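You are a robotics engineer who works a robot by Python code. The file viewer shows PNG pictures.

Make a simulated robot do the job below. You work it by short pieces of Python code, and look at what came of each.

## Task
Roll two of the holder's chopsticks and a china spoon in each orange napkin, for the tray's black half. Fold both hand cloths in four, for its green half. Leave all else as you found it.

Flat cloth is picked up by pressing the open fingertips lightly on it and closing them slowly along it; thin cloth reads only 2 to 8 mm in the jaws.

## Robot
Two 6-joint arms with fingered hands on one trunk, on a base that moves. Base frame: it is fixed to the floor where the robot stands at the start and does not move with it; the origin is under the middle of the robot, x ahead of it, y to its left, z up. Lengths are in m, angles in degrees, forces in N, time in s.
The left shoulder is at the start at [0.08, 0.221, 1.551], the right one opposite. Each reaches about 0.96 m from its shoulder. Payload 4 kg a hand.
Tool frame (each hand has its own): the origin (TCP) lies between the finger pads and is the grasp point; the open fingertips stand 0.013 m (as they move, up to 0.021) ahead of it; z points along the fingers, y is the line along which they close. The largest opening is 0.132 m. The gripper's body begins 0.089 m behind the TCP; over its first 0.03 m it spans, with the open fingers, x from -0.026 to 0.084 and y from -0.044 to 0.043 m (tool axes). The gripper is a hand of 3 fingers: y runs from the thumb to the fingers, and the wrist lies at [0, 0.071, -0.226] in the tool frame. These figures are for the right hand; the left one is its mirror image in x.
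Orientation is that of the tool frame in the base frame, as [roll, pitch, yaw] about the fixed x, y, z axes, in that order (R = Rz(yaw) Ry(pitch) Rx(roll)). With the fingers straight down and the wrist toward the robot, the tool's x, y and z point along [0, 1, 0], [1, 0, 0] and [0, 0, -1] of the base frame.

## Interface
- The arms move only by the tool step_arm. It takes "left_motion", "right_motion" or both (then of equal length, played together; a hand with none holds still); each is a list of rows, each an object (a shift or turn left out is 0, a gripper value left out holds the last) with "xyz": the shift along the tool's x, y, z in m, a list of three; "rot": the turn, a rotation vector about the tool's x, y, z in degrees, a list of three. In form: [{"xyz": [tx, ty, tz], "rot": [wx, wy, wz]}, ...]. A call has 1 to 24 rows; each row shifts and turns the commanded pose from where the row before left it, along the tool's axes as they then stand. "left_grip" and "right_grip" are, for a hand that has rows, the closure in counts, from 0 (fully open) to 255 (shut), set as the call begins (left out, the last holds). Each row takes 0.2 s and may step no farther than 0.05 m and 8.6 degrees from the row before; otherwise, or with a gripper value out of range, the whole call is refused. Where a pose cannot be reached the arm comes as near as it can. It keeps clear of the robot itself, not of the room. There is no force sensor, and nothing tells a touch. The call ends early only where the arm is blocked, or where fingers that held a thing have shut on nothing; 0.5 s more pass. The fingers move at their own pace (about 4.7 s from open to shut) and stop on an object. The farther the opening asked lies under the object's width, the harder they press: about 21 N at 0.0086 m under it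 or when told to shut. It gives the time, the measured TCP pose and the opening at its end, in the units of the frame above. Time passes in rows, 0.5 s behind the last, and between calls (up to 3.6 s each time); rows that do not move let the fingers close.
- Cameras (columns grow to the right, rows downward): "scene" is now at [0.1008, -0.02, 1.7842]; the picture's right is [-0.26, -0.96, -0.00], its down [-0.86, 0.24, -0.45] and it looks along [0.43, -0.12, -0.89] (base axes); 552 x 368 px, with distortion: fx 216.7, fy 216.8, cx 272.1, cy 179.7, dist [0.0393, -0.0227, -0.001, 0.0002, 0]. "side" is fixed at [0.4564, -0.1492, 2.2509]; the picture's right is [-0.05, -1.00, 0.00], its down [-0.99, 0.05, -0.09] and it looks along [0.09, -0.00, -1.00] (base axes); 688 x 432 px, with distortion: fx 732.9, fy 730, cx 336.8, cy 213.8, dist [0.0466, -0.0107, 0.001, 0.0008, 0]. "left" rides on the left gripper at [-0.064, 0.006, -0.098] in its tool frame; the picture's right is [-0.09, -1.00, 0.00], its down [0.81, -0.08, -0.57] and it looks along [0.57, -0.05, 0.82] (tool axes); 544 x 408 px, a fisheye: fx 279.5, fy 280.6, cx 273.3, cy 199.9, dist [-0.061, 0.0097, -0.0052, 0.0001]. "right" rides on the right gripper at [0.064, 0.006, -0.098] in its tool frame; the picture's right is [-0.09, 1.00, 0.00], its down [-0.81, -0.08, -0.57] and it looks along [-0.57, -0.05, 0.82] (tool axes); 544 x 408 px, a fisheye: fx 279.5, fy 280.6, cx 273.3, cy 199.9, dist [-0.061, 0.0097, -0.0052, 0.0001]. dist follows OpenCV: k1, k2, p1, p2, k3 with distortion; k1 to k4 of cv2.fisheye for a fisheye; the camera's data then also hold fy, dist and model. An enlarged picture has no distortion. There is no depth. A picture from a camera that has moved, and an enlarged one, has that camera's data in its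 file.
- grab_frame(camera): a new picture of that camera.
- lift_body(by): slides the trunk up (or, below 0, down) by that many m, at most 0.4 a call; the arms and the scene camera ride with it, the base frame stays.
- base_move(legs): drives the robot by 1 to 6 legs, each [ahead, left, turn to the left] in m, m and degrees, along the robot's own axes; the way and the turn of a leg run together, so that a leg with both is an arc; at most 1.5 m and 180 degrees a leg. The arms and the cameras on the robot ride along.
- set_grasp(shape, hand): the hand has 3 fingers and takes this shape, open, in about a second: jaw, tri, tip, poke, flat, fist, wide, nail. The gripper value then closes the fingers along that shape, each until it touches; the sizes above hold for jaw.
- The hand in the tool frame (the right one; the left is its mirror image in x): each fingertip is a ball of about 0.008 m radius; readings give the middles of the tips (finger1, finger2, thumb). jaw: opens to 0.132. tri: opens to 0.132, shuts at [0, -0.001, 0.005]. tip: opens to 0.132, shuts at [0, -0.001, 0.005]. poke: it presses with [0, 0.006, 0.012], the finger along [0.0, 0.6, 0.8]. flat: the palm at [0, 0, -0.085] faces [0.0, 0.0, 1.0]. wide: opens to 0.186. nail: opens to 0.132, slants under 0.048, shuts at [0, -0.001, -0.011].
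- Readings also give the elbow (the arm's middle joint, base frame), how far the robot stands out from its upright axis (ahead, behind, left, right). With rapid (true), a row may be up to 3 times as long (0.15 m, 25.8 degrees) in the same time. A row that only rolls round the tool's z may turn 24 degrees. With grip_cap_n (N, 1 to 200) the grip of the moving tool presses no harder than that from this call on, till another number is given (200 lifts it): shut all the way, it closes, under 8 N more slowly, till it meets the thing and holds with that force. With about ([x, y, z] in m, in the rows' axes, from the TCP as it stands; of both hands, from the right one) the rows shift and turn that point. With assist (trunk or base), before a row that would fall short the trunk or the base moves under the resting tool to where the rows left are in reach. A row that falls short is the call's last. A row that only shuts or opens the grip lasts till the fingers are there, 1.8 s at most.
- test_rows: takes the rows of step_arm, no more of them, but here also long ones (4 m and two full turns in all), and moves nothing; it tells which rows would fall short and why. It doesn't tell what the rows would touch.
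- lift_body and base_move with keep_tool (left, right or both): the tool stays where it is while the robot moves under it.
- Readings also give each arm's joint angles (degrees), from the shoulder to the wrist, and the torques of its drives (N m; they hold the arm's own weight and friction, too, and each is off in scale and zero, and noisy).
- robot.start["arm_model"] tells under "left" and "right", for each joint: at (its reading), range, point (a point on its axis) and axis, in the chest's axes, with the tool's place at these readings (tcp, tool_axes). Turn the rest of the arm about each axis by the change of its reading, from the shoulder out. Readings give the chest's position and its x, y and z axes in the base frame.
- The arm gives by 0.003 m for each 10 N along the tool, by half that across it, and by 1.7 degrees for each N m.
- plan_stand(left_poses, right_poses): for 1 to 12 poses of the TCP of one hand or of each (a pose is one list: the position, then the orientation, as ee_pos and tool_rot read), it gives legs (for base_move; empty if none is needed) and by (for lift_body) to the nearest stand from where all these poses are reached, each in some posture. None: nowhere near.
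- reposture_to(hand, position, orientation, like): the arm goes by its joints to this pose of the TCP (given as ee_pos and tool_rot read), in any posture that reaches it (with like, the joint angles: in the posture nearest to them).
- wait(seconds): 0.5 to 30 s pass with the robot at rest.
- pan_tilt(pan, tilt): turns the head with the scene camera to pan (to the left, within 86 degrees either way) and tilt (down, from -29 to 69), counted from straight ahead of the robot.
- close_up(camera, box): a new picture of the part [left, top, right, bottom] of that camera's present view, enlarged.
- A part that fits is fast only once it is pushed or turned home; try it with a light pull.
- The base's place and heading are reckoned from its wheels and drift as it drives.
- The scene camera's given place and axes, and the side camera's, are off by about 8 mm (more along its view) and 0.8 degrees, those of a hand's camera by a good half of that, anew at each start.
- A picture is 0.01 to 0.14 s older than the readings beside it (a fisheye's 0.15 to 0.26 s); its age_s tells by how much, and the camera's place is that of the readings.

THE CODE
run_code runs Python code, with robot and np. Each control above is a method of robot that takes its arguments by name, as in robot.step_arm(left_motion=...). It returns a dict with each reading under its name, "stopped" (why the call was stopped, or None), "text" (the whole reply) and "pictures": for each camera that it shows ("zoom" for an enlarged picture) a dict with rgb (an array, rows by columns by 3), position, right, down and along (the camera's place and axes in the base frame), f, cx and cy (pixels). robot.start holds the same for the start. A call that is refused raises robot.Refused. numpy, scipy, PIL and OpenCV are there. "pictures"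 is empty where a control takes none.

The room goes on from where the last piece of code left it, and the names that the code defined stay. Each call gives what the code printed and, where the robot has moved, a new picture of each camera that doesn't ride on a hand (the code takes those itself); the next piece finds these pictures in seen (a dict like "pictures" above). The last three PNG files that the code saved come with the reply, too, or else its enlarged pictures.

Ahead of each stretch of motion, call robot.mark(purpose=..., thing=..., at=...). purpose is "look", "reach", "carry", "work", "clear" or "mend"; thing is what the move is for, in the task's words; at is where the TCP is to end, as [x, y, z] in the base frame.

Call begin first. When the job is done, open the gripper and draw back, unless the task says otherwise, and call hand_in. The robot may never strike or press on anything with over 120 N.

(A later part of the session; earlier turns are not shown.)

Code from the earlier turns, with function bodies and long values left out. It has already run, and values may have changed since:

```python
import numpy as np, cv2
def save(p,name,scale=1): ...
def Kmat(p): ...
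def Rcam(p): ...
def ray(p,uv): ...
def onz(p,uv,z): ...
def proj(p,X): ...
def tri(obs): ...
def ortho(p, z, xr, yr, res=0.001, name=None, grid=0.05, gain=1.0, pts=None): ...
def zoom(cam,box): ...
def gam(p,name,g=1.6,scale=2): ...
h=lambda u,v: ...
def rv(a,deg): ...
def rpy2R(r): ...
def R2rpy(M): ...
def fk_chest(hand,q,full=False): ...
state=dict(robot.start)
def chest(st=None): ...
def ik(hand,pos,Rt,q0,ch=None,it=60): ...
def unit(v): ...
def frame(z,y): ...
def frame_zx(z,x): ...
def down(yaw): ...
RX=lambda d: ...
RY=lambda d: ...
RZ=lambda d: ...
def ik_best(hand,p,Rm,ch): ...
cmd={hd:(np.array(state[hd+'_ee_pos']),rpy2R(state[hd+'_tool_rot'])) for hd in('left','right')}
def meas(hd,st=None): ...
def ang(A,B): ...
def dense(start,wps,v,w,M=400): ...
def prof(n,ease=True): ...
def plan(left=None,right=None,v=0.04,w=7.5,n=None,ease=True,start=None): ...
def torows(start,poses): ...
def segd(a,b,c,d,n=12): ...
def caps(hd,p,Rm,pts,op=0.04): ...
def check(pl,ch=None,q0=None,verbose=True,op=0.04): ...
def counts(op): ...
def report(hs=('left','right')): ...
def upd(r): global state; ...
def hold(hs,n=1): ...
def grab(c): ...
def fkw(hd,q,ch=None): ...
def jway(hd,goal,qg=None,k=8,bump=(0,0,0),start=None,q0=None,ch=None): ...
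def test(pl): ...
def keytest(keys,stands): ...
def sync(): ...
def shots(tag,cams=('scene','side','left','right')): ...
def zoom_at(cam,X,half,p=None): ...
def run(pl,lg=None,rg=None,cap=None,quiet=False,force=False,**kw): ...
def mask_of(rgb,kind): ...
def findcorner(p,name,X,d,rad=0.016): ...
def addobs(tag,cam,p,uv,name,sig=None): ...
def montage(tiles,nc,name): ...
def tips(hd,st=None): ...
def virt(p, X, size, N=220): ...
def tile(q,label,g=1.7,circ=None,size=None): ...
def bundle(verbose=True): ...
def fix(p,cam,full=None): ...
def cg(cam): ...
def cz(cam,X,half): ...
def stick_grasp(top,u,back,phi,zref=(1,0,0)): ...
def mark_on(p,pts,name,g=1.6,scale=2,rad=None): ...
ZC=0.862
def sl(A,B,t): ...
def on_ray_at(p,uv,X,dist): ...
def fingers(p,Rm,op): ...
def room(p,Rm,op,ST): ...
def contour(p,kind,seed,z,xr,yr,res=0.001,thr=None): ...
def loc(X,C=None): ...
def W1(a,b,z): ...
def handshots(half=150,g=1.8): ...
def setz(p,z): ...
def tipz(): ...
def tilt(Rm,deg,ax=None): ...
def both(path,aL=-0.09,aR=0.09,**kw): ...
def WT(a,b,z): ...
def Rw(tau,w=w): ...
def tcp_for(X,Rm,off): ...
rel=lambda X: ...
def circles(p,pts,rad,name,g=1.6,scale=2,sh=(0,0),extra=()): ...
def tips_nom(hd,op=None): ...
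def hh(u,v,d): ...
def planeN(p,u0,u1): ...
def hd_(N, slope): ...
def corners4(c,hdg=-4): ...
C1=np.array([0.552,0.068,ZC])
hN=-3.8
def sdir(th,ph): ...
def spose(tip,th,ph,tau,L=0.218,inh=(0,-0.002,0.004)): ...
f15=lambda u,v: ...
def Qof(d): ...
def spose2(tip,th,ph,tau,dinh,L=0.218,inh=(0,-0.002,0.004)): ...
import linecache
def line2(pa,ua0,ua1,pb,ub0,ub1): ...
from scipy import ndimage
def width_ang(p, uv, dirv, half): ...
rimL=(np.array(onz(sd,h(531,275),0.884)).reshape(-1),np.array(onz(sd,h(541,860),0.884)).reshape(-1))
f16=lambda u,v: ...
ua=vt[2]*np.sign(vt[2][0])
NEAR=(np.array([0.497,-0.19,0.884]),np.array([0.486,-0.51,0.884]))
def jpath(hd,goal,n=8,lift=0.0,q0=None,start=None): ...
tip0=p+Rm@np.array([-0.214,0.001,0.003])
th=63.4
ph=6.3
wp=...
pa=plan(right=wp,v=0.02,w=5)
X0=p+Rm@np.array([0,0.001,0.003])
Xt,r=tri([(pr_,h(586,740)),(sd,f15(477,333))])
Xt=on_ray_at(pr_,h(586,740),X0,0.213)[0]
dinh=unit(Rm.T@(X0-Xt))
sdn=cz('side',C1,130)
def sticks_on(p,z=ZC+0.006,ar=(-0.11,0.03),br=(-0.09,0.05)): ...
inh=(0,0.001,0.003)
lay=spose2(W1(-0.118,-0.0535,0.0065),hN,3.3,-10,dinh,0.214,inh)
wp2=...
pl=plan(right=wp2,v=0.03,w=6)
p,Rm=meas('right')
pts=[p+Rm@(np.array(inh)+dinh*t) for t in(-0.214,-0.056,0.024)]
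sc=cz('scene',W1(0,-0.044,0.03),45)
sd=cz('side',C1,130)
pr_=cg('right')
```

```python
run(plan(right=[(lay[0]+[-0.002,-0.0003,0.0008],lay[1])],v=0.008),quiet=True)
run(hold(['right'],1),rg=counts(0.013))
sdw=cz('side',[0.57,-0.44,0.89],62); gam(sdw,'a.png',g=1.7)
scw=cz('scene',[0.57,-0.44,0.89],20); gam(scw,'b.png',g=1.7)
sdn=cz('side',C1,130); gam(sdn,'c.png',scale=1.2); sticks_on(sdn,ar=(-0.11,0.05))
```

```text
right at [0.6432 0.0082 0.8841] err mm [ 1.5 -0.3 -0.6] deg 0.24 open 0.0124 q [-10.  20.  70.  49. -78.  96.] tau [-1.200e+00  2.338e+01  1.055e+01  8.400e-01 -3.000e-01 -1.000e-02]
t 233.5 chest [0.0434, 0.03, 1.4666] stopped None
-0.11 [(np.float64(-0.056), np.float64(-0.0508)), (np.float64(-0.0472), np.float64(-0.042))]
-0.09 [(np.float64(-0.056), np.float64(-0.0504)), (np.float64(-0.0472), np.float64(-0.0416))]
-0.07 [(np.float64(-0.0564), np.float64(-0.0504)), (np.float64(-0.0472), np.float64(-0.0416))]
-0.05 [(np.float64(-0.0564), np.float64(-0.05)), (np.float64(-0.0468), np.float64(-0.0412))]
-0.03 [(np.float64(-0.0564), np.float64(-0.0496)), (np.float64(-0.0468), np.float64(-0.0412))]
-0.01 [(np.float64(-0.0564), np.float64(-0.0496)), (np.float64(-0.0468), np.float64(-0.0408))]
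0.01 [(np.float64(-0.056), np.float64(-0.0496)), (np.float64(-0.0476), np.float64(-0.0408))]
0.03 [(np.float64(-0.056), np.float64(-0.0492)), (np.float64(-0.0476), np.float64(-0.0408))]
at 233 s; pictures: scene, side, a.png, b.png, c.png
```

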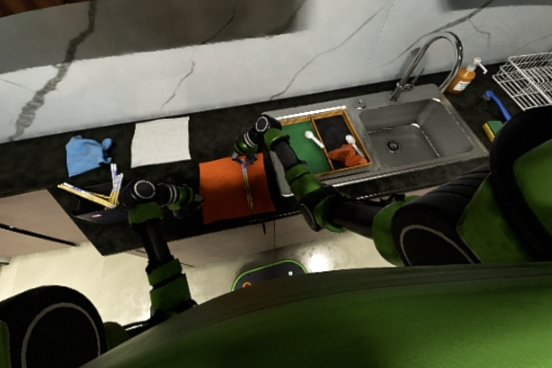

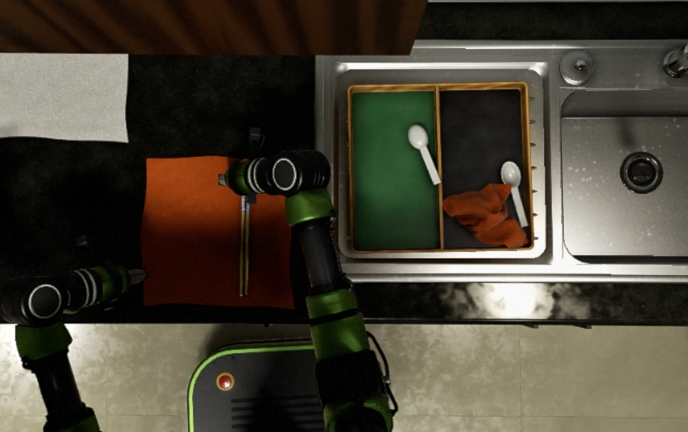

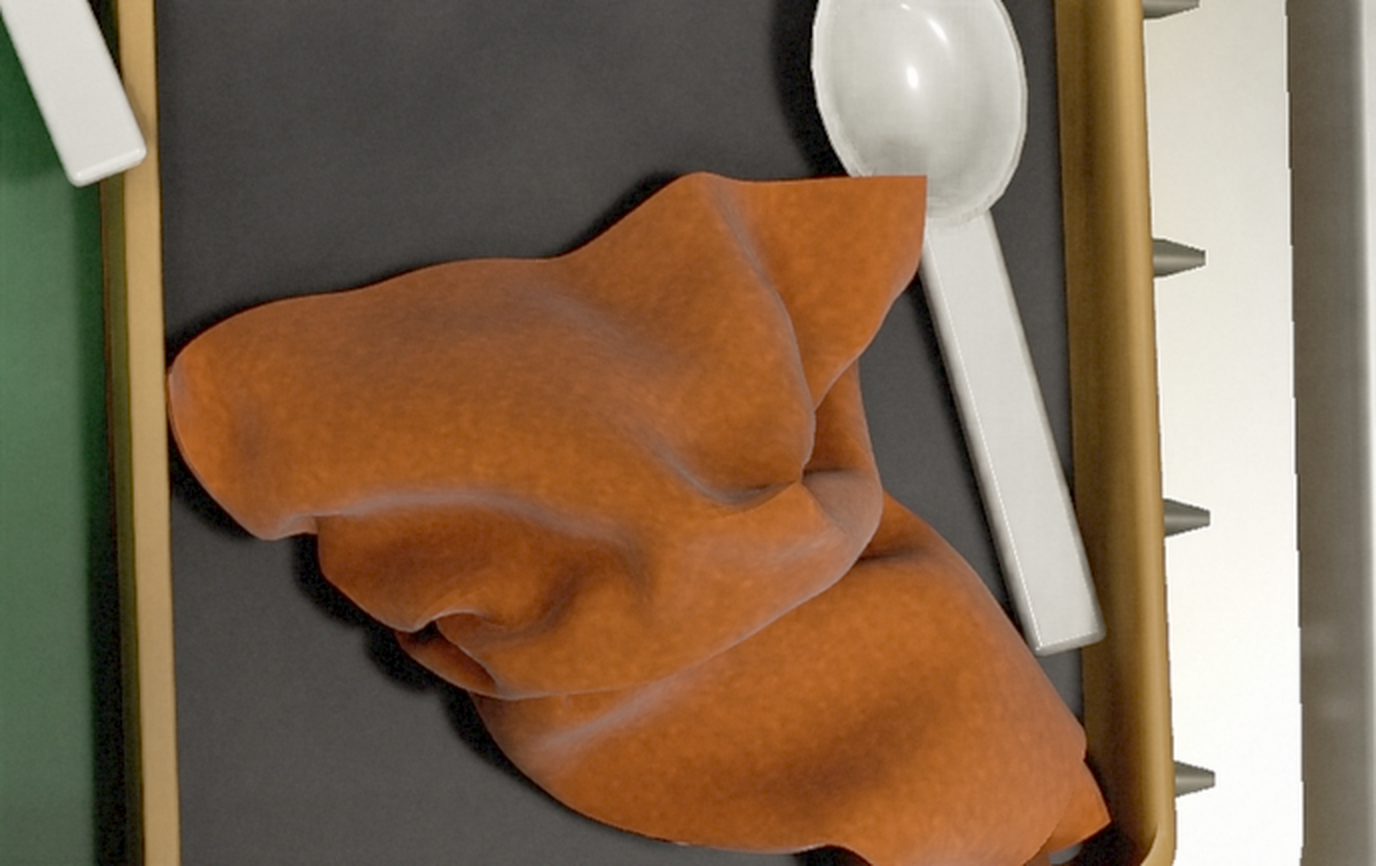

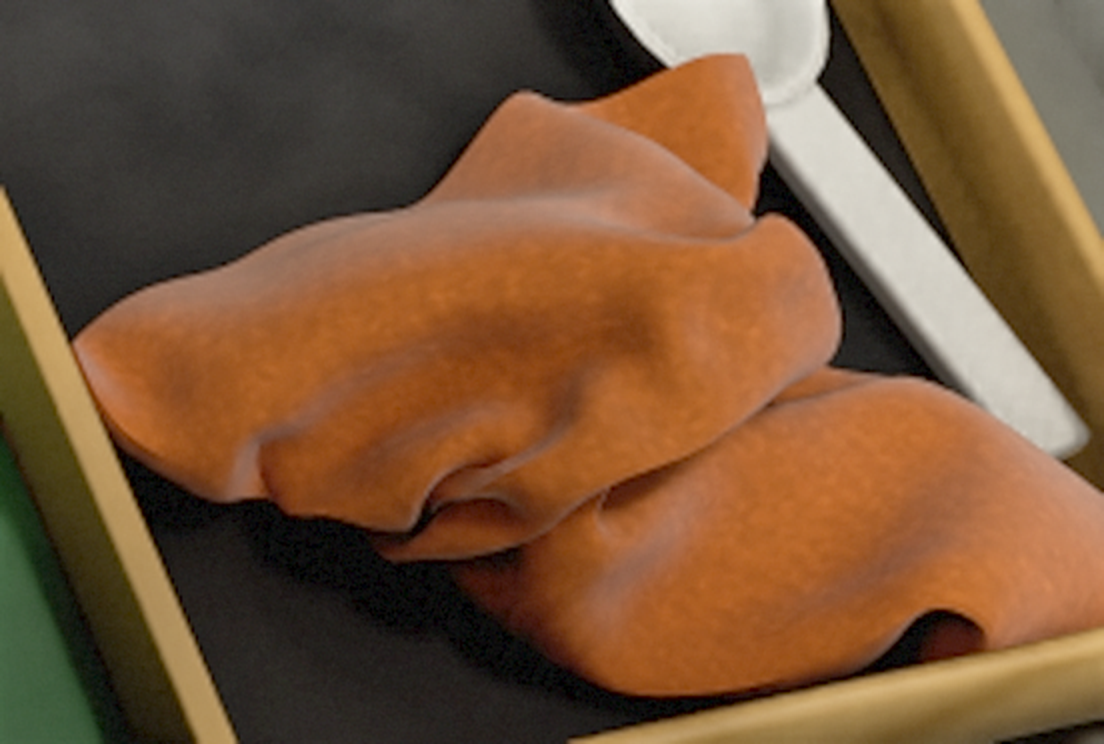

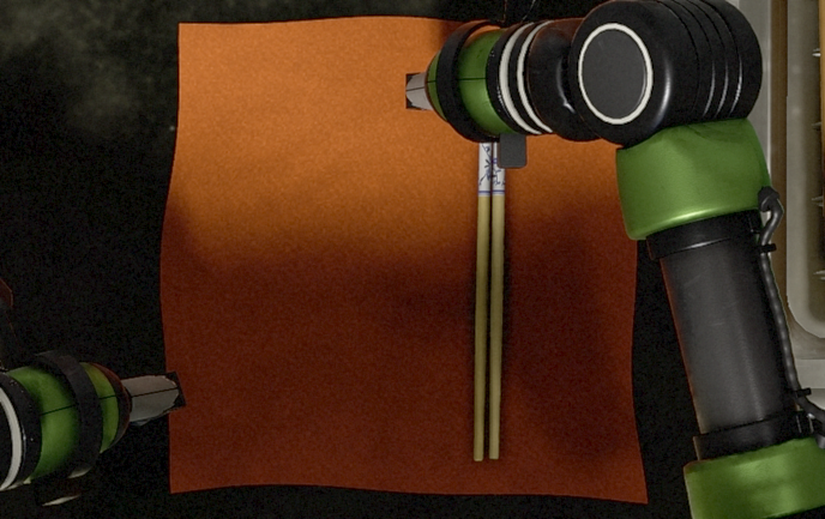

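```python
for nm,u1,u2 in (('ridge far',(700,173),(520,91)),('corner',(925,176),(745,55)),('ridge foot',(745,182),(578,105)),('notch',(803,482),(755,222)),('left end',(172,372),(74,343)),('spoon end r',(1103,637),(1088,440))):
    print(nm,tri([(sdw,h(*u1)),(scw,h(*u2))]))
```

```text
ridge far (array([ 0.61475429, -0.44795967,  0.87870761]), [0.0, 0.0])
corner (array([ 0.61195049, -0.486636  ,  0.87831754]), [0.0005, 0.0005])
ridge foot (array([ 0.61257443, -0.45736043,  0.87468785]), [0.0012, 0.0012])
notch (array([ 0.5589911 , -0.4521966 ,  0.91602191]), [0.001, 0.001])
left end (array([ 0.58494025, -0.35532205,  0.88461791]), [0.0003, 0.0003])
spoon end r (array([ 0.5324195 , -0.51345409,  0.86870837]), [0.0004, 0.0004])
at 233 s; pictures: none, as the robot has not moved
```

```python
Rp=down(-88); gq=np.array([0.593,-0.420,0.8815])
robot.mark(purpose='mend',thing='emptied first napkin, out of the tray',at=gq.tolist())
sync(); p0,R0=cmd['right']
Rv=rv([0,1,0],-10)@Rp
pl=plan(right=[(p0+[0,0,0.025],R0),([0.64,-0.10,0.935],Rv),([0.61,-0.33,0.94],Rv),(gq+[0.003,0,0.04],rv([0,1,0],-7)@Rp)],v=0.04); check(pl,op=0.028); print(Rv[:,2]); print(robot.test_rows(right_motion=torows(cmd['right'],pl['right']))['text'][:200])
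print(ik('right',gq,Rp,np.array(state['right_joint angles'],float))[:3])
```

```text
right 14 rows; ik err 0.0000 0.0 qmin [ -10.   16.   70.   38. -112.   62.] qmax [ 34.  26.  88.  49. -80.  99.] end [  34.   26.   70.   38. -112.   62.] dq 6.0
   near: {}
[ 0.17364818  0.         -0.98480775]
every row is in reach
right fingertips at the last pose, as now bent (base frame): [[0.608, -0.434, 0.919], [0.584, -0.435, 0.916], [0.595, -0.405, 0.918]]
(array([  32.1886582 ,   30.81949369,    0.        ,   55.75124309,
         34.11255608, -108.46065284,   60.4344924 ]), np.float64(1.2507191440630152e-06), np.float64(0.0001342191560985927))
at 233 s; pictures: scene, side
```

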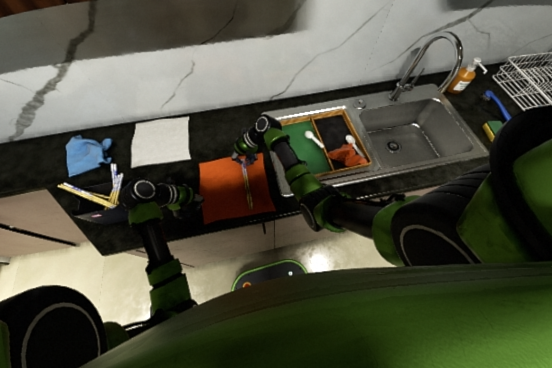

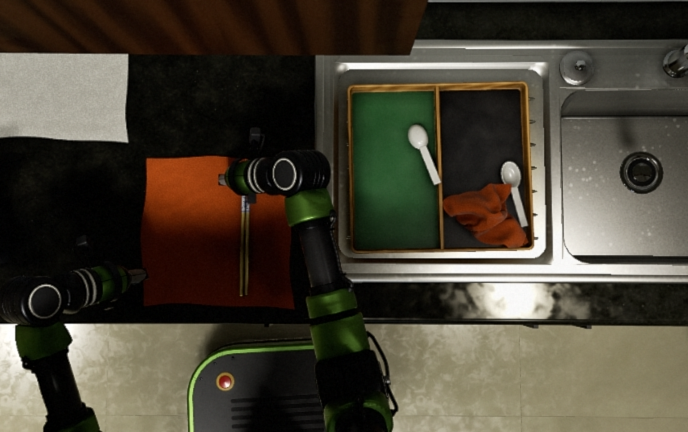

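```python
pl=plan(right=[(p0+[0,0,0.025],R0),([0.64,-0.10,0.935],Rv),([0.61,-0.33,0.94],Rv),(gq+[0.003,0,0.04],rv([0,1,0],-7)@Rp)],v=0.04)
run(pl,rg=counts(0.026),quiet=True)
run(plan(right=[(gq,Rp)],v=0.013))
run(plan(right=[(gq+[0,0,-0.001],Rp)],n=5),rg=255,cap=12); print(state['right_fingertips'])
Rh=rv([0,1,0],-22)@down(-100)
run(plan(right=[(gq+[0.005,0.003,0.03],rv([0,1,0],-6)@Rp),(gq+[0.02,0.02,0.12],Rh)],v=0.02))
gam(cg('right'),'a.png',g=1.7); s_=cz('scene',[0.59,-0.41,0.93],34); gam(s_,'b.png',g=1.6)
```

```text
right at [ 0.5921 -0.421   0.8823] err mm [-0.9 -1.   0.8] deg 0.37 open 0.0254 q [  32.   30.   58.   34. -109.   61.] tau [-1.470e+00  2.537e+01  1.040e+01  5.000e-01 -8.100e-01 -1.000e-02]
t 238.2 chest [0.0435, 0.0285, 1.4666] stopped None
right at [ 0.5924 -0.4206  0.8808] err mm [-0.6 -0.6  0.3] deg 0.30 open 0.0 q [  32.   30.   58.   34. -109.   61.] tau [-0.9  26.39  9.51  0.37 -0.57  0.03]
t 241.3 chest [0.0433, 0.0286, 1.4666] stopped None
[[0.0121, 0.0029, 0.005], [-0.0118, 0.003, 0.0051], [0.0005, -0.0021, 0.004]]
right at [ 0.612  -0.4002  1.0015] err mm [-1.  -0.2  0. ] deg 0.15 open 0.0 q [  35.   18.   93.   51. -106.   74.] tau [-1.36 21.05 10.89  0.9   0.   -0.14]
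t 243.5 chest [0.043, 0.0287, 1.4666] stopped None
at 245 s; pictures: scene, side, a.png, b.png
```

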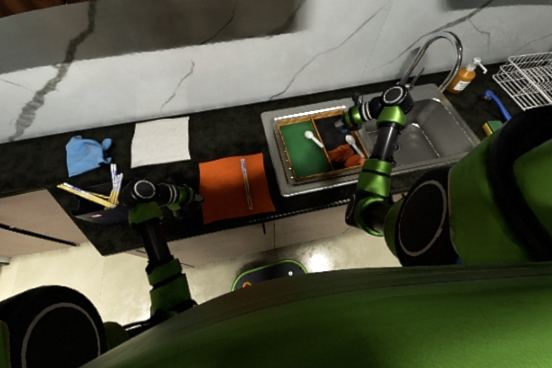

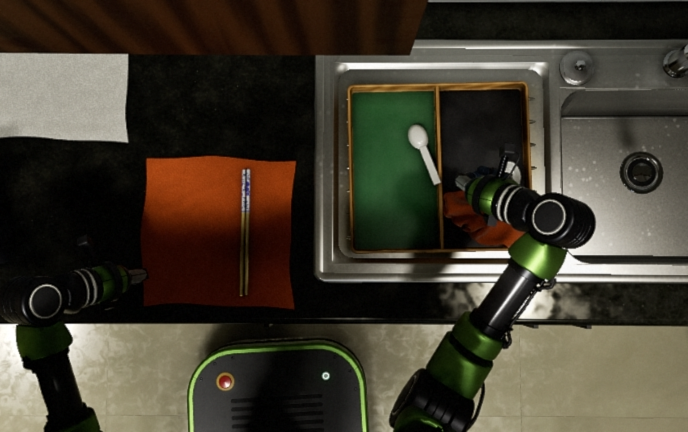

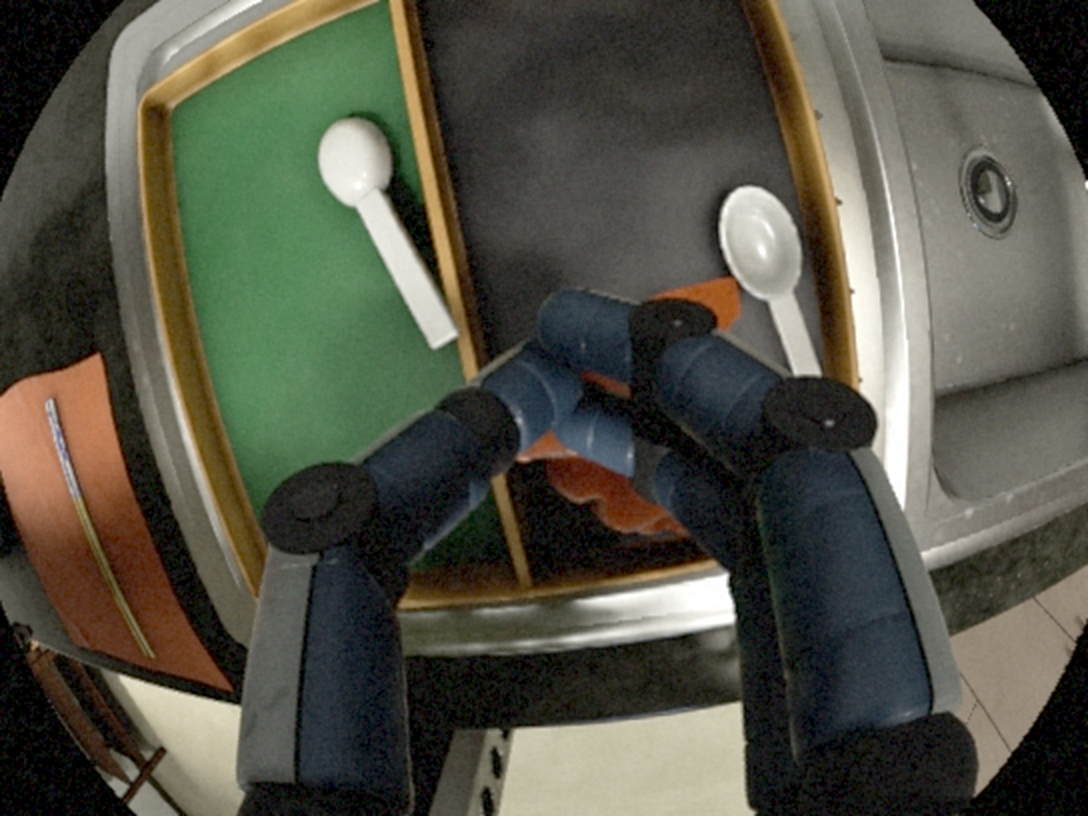

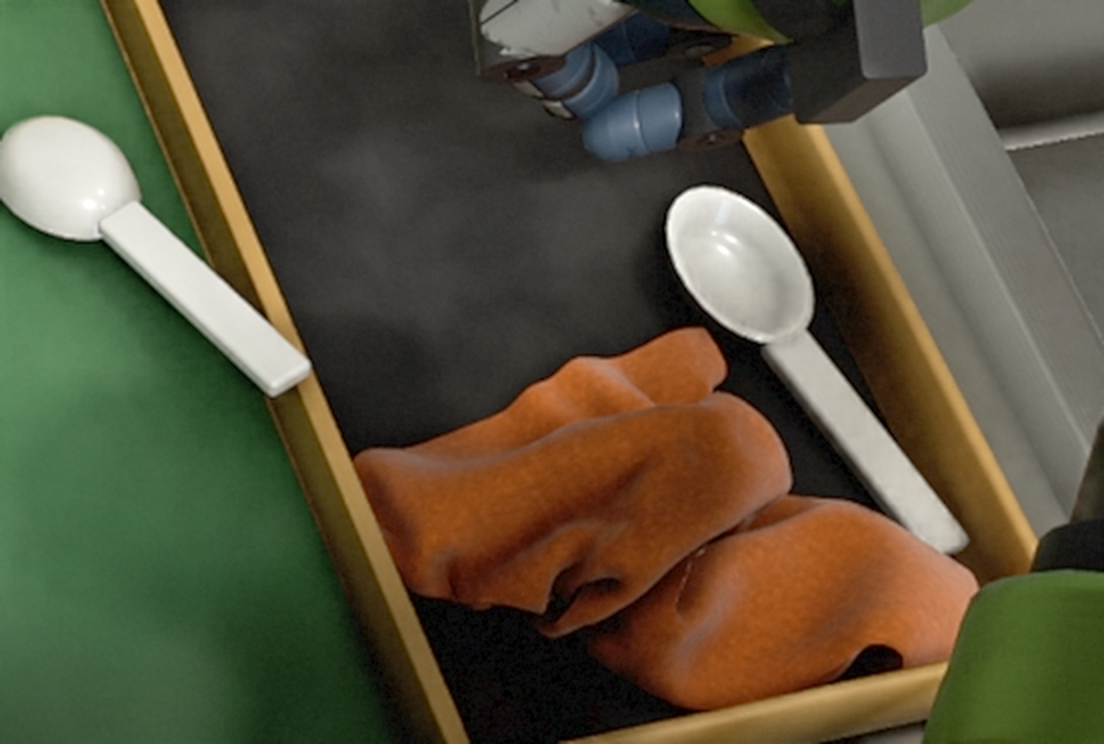

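```python
print(np.array(onz(s_,h(610,450),0.903)).round(3),np.array(onz(s_,h(600,405),0.895)).round(3),np.array(onz(s_,h(660,575),0.885)).round(3),np.array(onz(s_,h(580,360),0.873)).round(3))
Rp=down(-165); gq=np.array([0.566,-0.424,0.887])
sync(); wp=jpath('right',(gq+[0,0,0.05],Rp),5,0.0)
pl=plan(right=wp,v=0.03,w=8); check(pl,op=0.05)
print('near',min(segd(a,b,*NEAR,20)-r-0.004 for a,b,r in fingers(gq,Rp,0.045)))
run(pl,rg=counts(0.045))
z_=cz('right',gq,190); mark_on(z_,list(tips('right')-[0,0,0.035]),'a.png',g=1.7)
```

```text
[ 0.567 -0.414  0.903] [ 0.586 -0.421  0.895] [ 0.536 -0.42   0.885] [ 0.614 -0.434  0.873]
right 11 rows; ik err 0.0000 0.0 qmin [  33.   12.   93.   30. -105.   77.] qmax [ 35.  18.  94.  50. -78. 132.] end [ 33.  12.  93.  30. -78. 132.] dq 7.0
   near: {}
near 0.013089011459538415
right at [ 0.5662 -0.4241  0.9368] err mm [ 0.2 -0.1 -0.2] deg 0.10 open 0.0431 q [ 34.  12.  94.  30. -78. 132.] tau [-1.590e+00  1.979e+01  1.187e+01  3.700e-01 -1.000e-02  0.000e+00]
t 249.3 chest [0.0429, 0.0287, 1.4666] stopped None
at 249 s; pictures: scene, side, a.png
```

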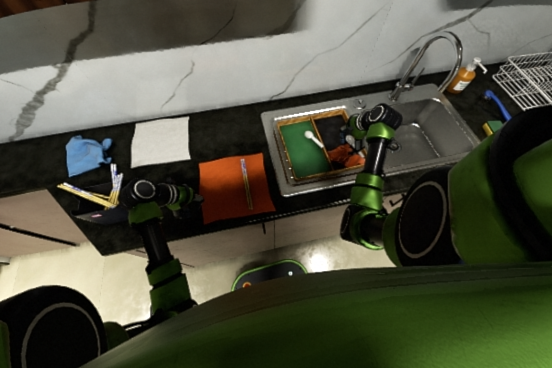

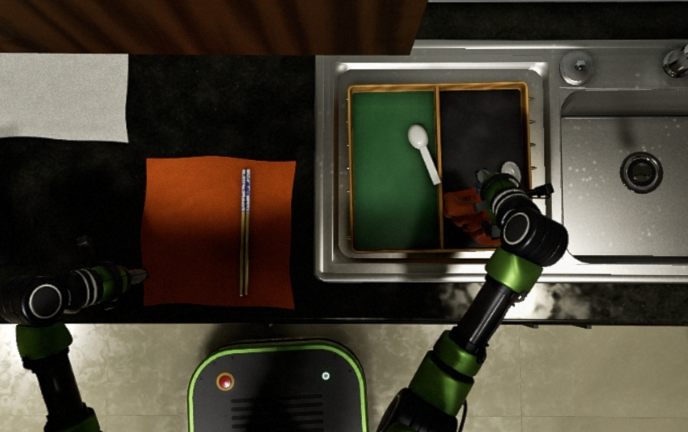

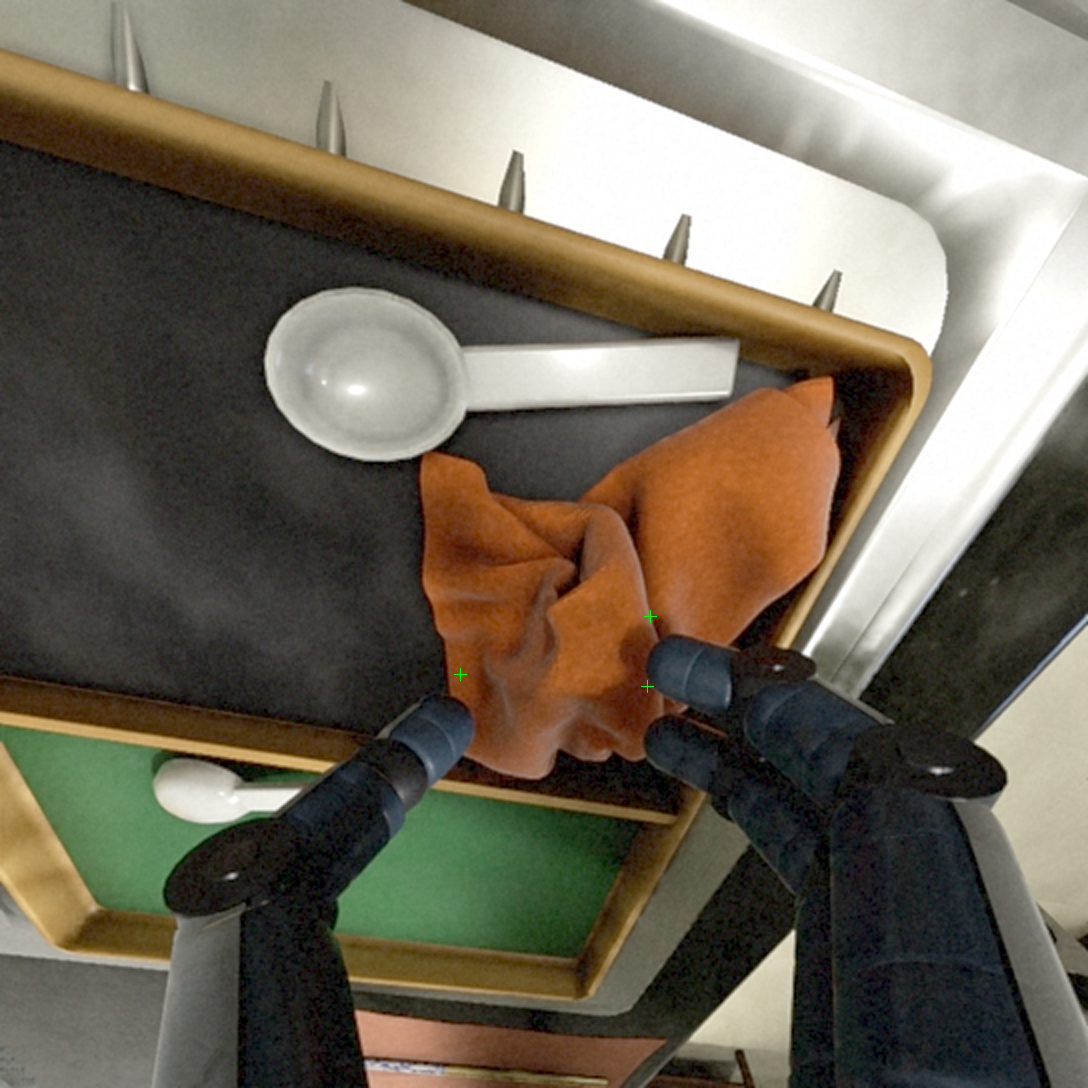

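```python
gq=np.array([0.565,-0.426,0.890])
run(plan(right=[(gq,Rp)],v=0.014),quiet=True)
run(hold(['right'],4),rg=255,cap=12); print(state['right_fingertips'])
run(plan(right=[(gq+[0.004,0.0,0.04],Rp),(gq+[0.04,0.01,0.15],rv([0,1,0],-8)@down(-150))],v=0.025))
gam(cg('right'),'a.png',g=1.7); s_=cz('scene',[0.59,-0.41,0.95],36); gam(s_,'b.png',g=1.6)
```

```text
right at [ 0.5654 -0.426   0.8902] err mm [0.4 0.  0.2] deg 0.10 open 0.0 q [ 34.  11.  87.  31. -72. 128.] tau [-1.11 18.74 11.26  0.43 -0.08  0.04]
t 253.9 chest [0.0428, 0.0288, 1.4666] stopped None
[[0.0119, 0.0085, 0.0057], [-0.0115, 0.007, 0.0063], [-0.0001, -0.008, 0.0051]]
right at [ 0.6057 -0.4161  1.0401] err mm [ 0.7 -0.1  0.1] deg 0.22 open 0.0 q [ 33.  18. 101.  39. -90. 126.] tau [-0.93 22.72 10.85  0.69  0.    0.  ]
t 256.4 chest [0.0431, 0.0287, 1.4666] stopped None
at 257 s; pictures: scene, side, a.png, b.png
```

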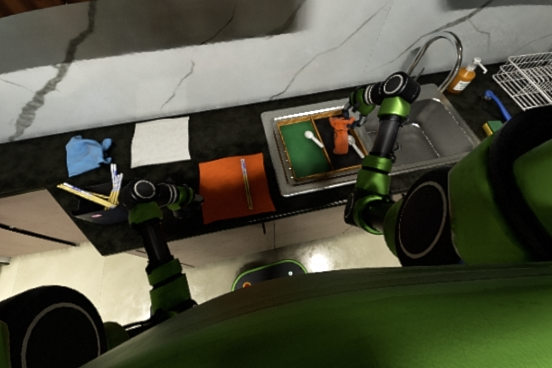

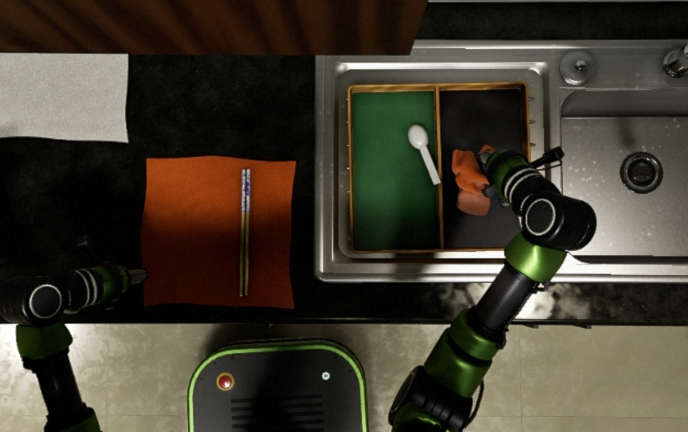

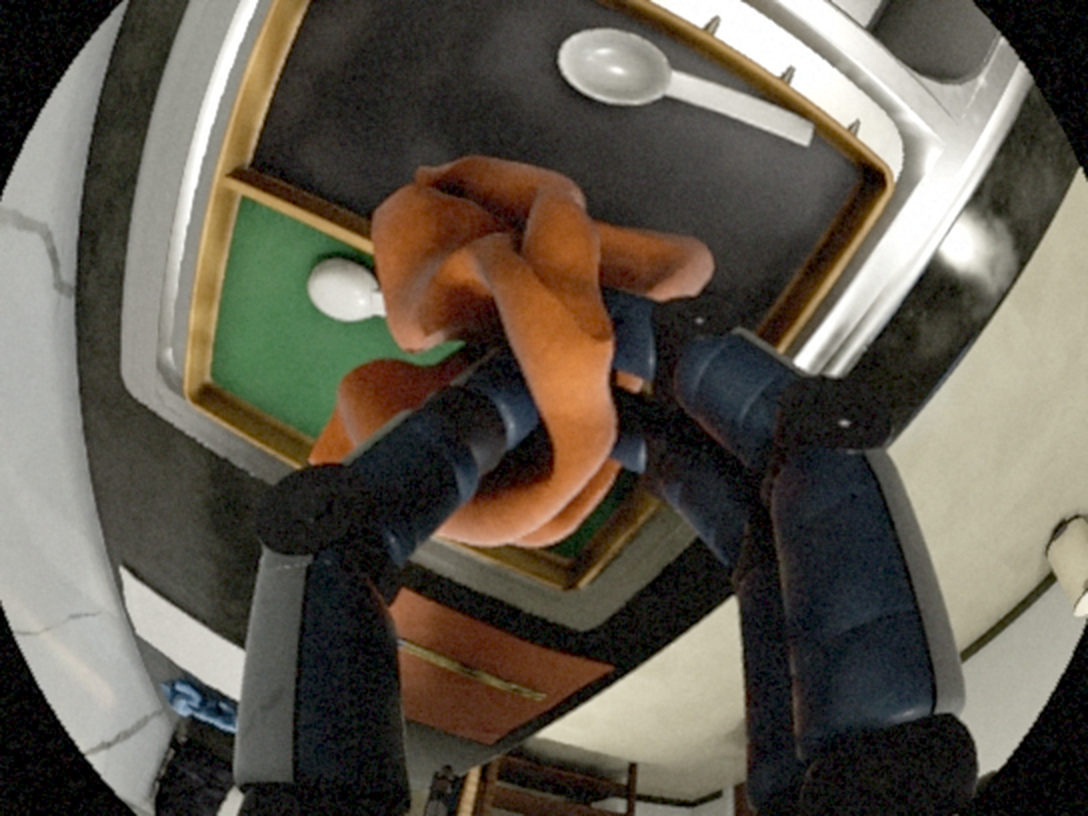

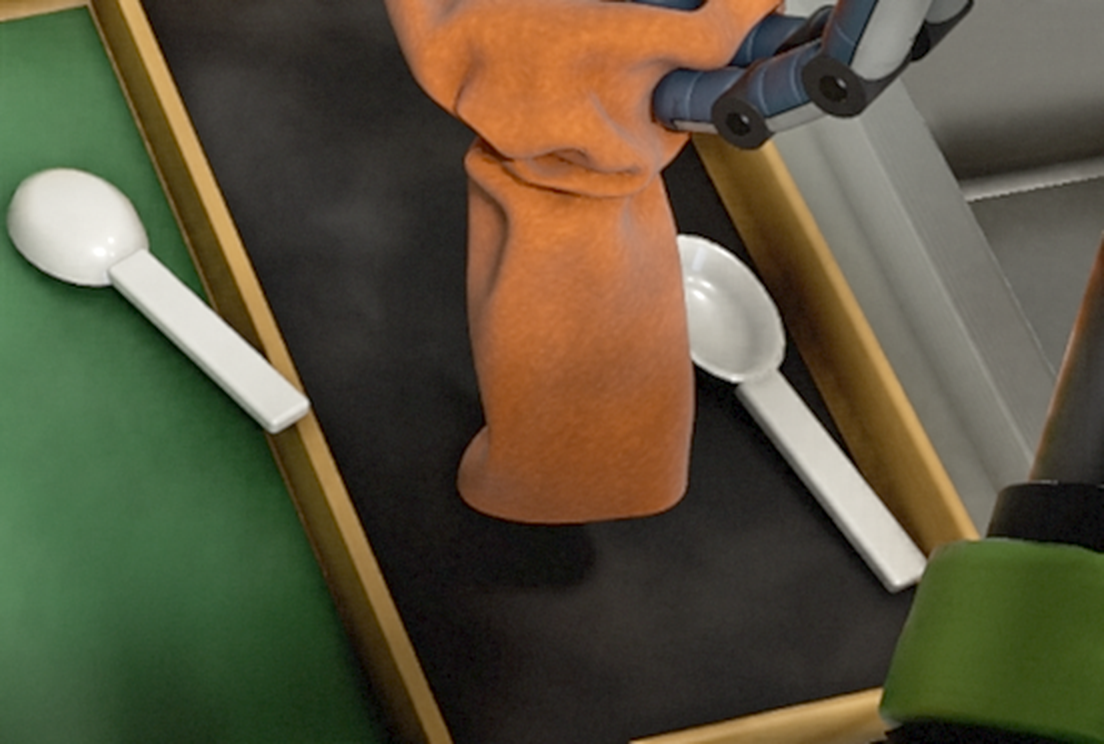

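```python
Rk=rv([0,1,0],-14)@down(-135)
robot.mark(purpose='mend',thing='emptied first napkin, laid aside to be spread again',at=[0.775,0.095,0.895])
pl=plan(right=[([0.68,-0.29,1.065],rv([0,1,0],-10)@down(-145)),([0.785,-0.075,1.03],Rk),([0.785,-0.05,0.985],Rk),([0.78,0.02,0.935],Rk),([0.775,0.095,0.897],Rk)],v=0.032); check(pl,op=0.01)
run(pl)
run(hold(['right'],2),rg=counts(0.04),quiet=True)
sync(); p0,R0=cmd['right']
sdp=cz('side',[0.57,-0.46,0.88],62); gam(sdp,'a.png',g=1.7); scp=cz('scene',[0.58,-0.47,0.88],20); gam(scp,'b.png',g=1.7)
s_=cz('scene',[0.77,0.03,0.88],36); gam(s_,'c.png',g=1.6)
```

```text
right 22 rows; ik err 0.0000 0.0 qmin [-23.  19.  38.  20. -90. 126.] qmax [ 32.  41. 101.  39. -30. 141.] end [-23.  41.  38.  20. -30. 141.] dq 6.0
   near: {}
right at [0.7768 0.0954 0.8964] err mm [ 1.8  0.4 -0.6] deg 0.46 open 0.0 q [-23.  40.  40.  19. -31. 143.] tau [-1.1  30.38 11.47  0.15  0.28 -0.07]
t 263.0 chest [0.0439, 0.0306, 1.4666] stopped None
at 264 s; pictures: scene, side, a.png, b.png, c.png
```

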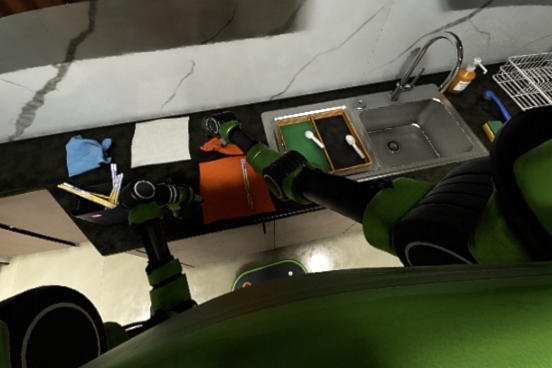

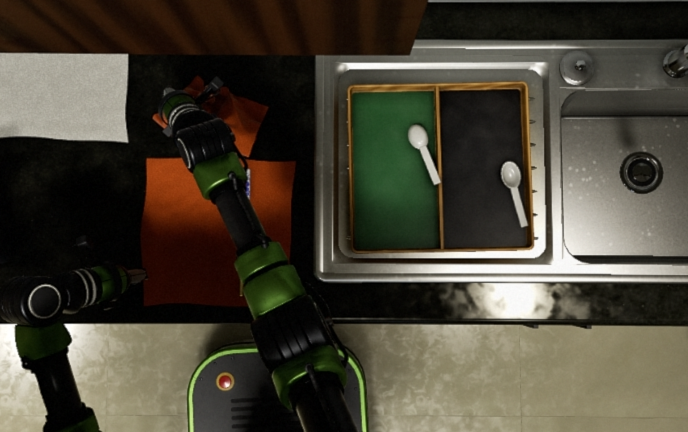

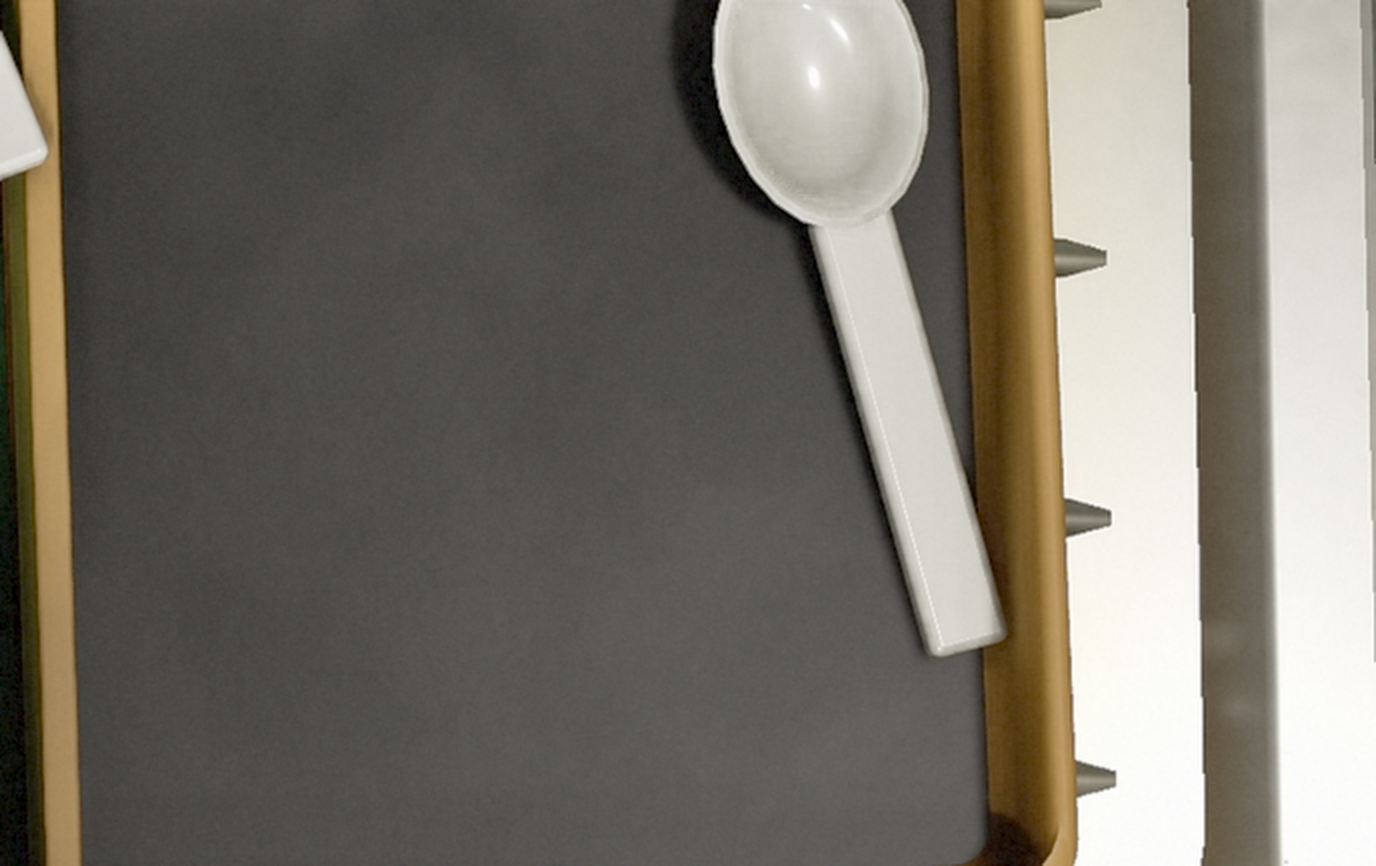

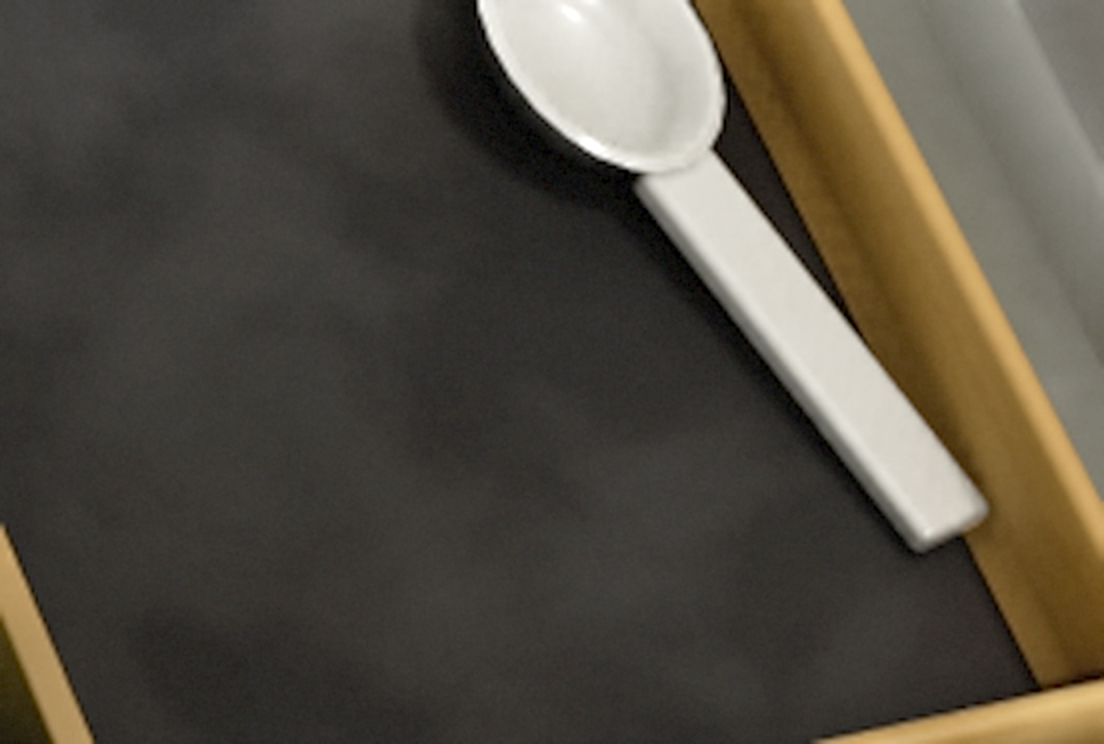

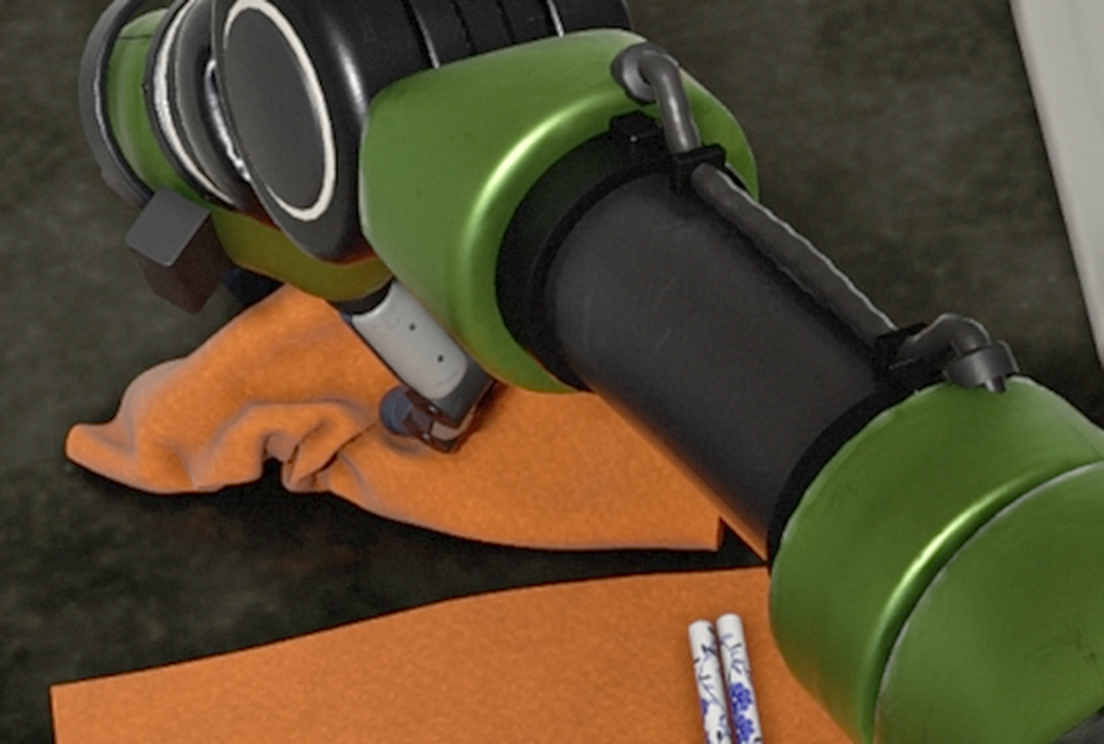

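```python
SP={}
for nm,u1,u2 in (('neck l',(814,228),(642,180)),('neck r',(890,211),(712,150)),('end l',(935,648),(920,543)),('end r',(1003,632),(986,510)),('wall corner',(988,830),(1043,686))):
    SP[nm]=tri([(sdp,h(*u1)),(scp,h(*u2))])[0]; print(nm,tri([(sdp,h(*u1)),(scp,h(*u2))]))
for u in ((958,0),(987,830)): print('wall floor',np.array(onz(sdp,h(*u),0.866)).round(4))
for u in ((1012,0),(1040,800)): print('rim inner',np.array(onz(sdp,h(*u),0.886)).round(4))
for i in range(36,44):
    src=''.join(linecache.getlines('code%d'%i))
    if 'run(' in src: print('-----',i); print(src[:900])
```

```text
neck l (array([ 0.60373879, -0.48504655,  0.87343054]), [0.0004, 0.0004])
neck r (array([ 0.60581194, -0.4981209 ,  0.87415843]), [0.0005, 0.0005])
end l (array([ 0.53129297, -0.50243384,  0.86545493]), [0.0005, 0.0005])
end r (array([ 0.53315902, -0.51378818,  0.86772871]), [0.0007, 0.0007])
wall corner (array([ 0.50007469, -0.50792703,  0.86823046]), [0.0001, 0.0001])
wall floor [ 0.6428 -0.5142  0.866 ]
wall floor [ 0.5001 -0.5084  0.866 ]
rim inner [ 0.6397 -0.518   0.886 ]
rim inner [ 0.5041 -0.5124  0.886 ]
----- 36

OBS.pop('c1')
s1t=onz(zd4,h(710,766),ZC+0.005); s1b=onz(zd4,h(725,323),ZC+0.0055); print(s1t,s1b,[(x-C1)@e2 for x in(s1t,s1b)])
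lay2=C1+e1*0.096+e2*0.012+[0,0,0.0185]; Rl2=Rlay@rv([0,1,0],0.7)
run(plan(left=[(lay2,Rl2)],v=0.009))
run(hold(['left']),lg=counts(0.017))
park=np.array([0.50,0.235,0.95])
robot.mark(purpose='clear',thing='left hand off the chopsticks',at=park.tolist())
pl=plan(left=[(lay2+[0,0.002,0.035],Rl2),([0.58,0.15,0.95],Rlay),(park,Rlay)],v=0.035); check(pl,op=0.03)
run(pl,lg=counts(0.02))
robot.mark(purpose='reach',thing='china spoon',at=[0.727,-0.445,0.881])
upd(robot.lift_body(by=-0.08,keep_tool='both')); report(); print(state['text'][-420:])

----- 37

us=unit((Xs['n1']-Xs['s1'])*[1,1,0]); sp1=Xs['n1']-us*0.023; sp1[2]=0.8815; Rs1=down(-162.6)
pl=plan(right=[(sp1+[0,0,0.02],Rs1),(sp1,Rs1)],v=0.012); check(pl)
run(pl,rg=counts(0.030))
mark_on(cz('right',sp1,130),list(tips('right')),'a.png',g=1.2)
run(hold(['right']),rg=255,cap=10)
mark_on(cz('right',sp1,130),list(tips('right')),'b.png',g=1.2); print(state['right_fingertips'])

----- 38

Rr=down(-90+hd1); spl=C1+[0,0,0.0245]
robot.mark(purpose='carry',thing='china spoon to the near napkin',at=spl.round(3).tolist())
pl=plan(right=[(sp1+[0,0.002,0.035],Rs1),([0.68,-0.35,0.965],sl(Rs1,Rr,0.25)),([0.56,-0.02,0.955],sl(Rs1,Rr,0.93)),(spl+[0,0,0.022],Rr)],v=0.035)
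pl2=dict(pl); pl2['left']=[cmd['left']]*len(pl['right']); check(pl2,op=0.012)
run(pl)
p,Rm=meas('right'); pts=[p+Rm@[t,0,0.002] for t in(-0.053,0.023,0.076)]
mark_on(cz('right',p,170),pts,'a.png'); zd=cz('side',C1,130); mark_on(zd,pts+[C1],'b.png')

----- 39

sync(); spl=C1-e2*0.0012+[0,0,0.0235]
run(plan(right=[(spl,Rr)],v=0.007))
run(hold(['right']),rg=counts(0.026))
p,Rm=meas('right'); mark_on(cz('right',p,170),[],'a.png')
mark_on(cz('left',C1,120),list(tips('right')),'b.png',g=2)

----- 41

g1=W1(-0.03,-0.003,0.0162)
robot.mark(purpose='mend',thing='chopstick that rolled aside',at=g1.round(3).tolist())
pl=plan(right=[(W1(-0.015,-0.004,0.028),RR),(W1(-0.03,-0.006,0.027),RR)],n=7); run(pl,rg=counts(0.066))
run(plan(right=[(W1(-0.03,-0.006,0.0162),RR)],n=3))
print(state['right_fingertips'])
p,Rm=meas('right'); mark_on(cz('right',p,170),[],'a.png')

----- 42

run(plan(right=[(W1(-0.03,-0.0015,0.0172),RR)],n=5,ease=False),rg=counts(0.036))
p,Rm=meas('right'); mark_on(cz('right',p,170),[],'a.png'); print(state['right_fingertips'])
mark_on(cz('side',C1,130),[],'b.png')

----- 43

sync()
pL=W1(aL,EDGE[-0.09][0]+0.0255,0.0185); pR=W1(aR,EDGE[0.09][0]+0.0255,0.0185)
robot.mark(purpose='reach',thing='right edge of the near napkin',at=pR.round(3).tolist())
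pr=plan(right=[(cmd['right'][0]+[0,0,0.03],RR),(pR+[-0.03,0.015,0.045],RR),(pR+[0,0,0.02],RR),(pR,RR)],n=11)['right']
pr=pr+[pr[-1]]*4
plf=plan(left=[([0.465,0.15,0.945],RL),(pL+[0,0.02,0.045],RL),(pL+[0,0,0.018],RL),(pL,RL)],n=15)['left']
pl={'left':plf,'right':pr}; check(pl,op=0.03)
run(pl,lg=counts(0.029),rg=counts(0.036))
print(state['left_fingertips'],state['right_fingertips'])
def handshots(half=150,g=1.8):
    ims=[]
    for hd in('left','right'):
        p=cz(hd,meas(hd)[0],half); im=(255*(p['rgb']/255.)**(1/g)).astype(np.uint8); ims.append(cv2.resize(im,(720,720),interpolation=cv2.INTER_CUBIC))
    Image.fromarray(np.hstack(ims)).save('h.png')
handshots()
at 264 s; pictures: none, as the robot has not moved
```

```python
import linecache
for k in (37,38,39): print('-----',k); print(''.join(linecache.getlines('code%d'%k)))
ps=cg('side'); pc=cg('scene'); pr=cg('right')
gam(ps,'a.png',1.6,2); gam(pc,'b.png',1.6,2); gam(pr,'c.png',1.6,2)
report()
```

```text
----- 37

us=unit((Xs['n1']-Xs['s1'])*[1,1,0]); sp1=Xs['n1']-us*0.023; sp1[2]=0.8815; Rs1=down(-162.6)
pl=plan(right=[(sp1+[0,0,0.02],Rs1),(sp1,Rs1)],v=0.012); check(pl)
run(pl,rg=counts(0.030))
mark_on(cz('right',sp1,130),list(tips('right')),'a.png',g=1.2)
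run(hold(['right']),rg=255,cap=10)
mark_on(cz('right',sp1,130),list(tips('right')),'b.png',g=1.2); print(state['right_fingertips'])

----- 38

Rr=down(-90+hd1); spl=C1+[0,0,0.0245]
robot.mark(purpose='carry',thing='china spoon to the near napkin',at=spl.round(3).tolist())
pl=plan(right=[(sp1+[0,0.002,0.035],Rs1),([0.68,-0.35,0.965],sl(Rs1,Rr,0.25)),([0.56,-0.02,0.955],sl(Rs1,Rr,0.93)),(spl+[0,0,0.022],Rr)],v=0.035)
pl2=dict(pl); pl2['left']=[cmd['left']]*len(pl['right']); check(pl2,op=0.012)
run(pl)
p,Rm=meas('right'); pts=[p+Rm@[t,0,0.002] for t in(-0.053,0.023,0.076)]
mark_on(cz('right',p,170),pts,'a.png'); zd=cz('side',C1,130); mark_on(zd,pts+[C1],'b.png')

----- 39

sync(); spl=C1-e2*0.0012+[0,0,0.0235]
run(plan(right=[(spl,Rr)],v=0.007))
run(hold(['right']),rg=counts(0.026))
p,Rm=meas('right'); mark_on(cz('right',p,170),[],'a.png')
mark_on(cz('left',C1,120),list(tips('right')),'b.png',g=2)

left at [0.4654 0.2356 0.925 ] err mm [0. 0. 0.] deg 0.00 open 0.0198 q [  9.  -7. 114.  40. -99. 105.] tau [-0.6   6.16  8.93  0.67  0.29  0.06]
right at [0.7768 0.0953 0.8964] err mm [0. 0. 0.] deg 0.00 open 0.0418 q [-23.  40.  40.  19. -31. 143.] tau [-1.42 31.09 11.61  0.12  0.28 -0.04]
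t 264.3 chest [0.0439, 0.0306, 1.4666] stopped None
at 264 s; pictures: a.png, b.png, c.png
```

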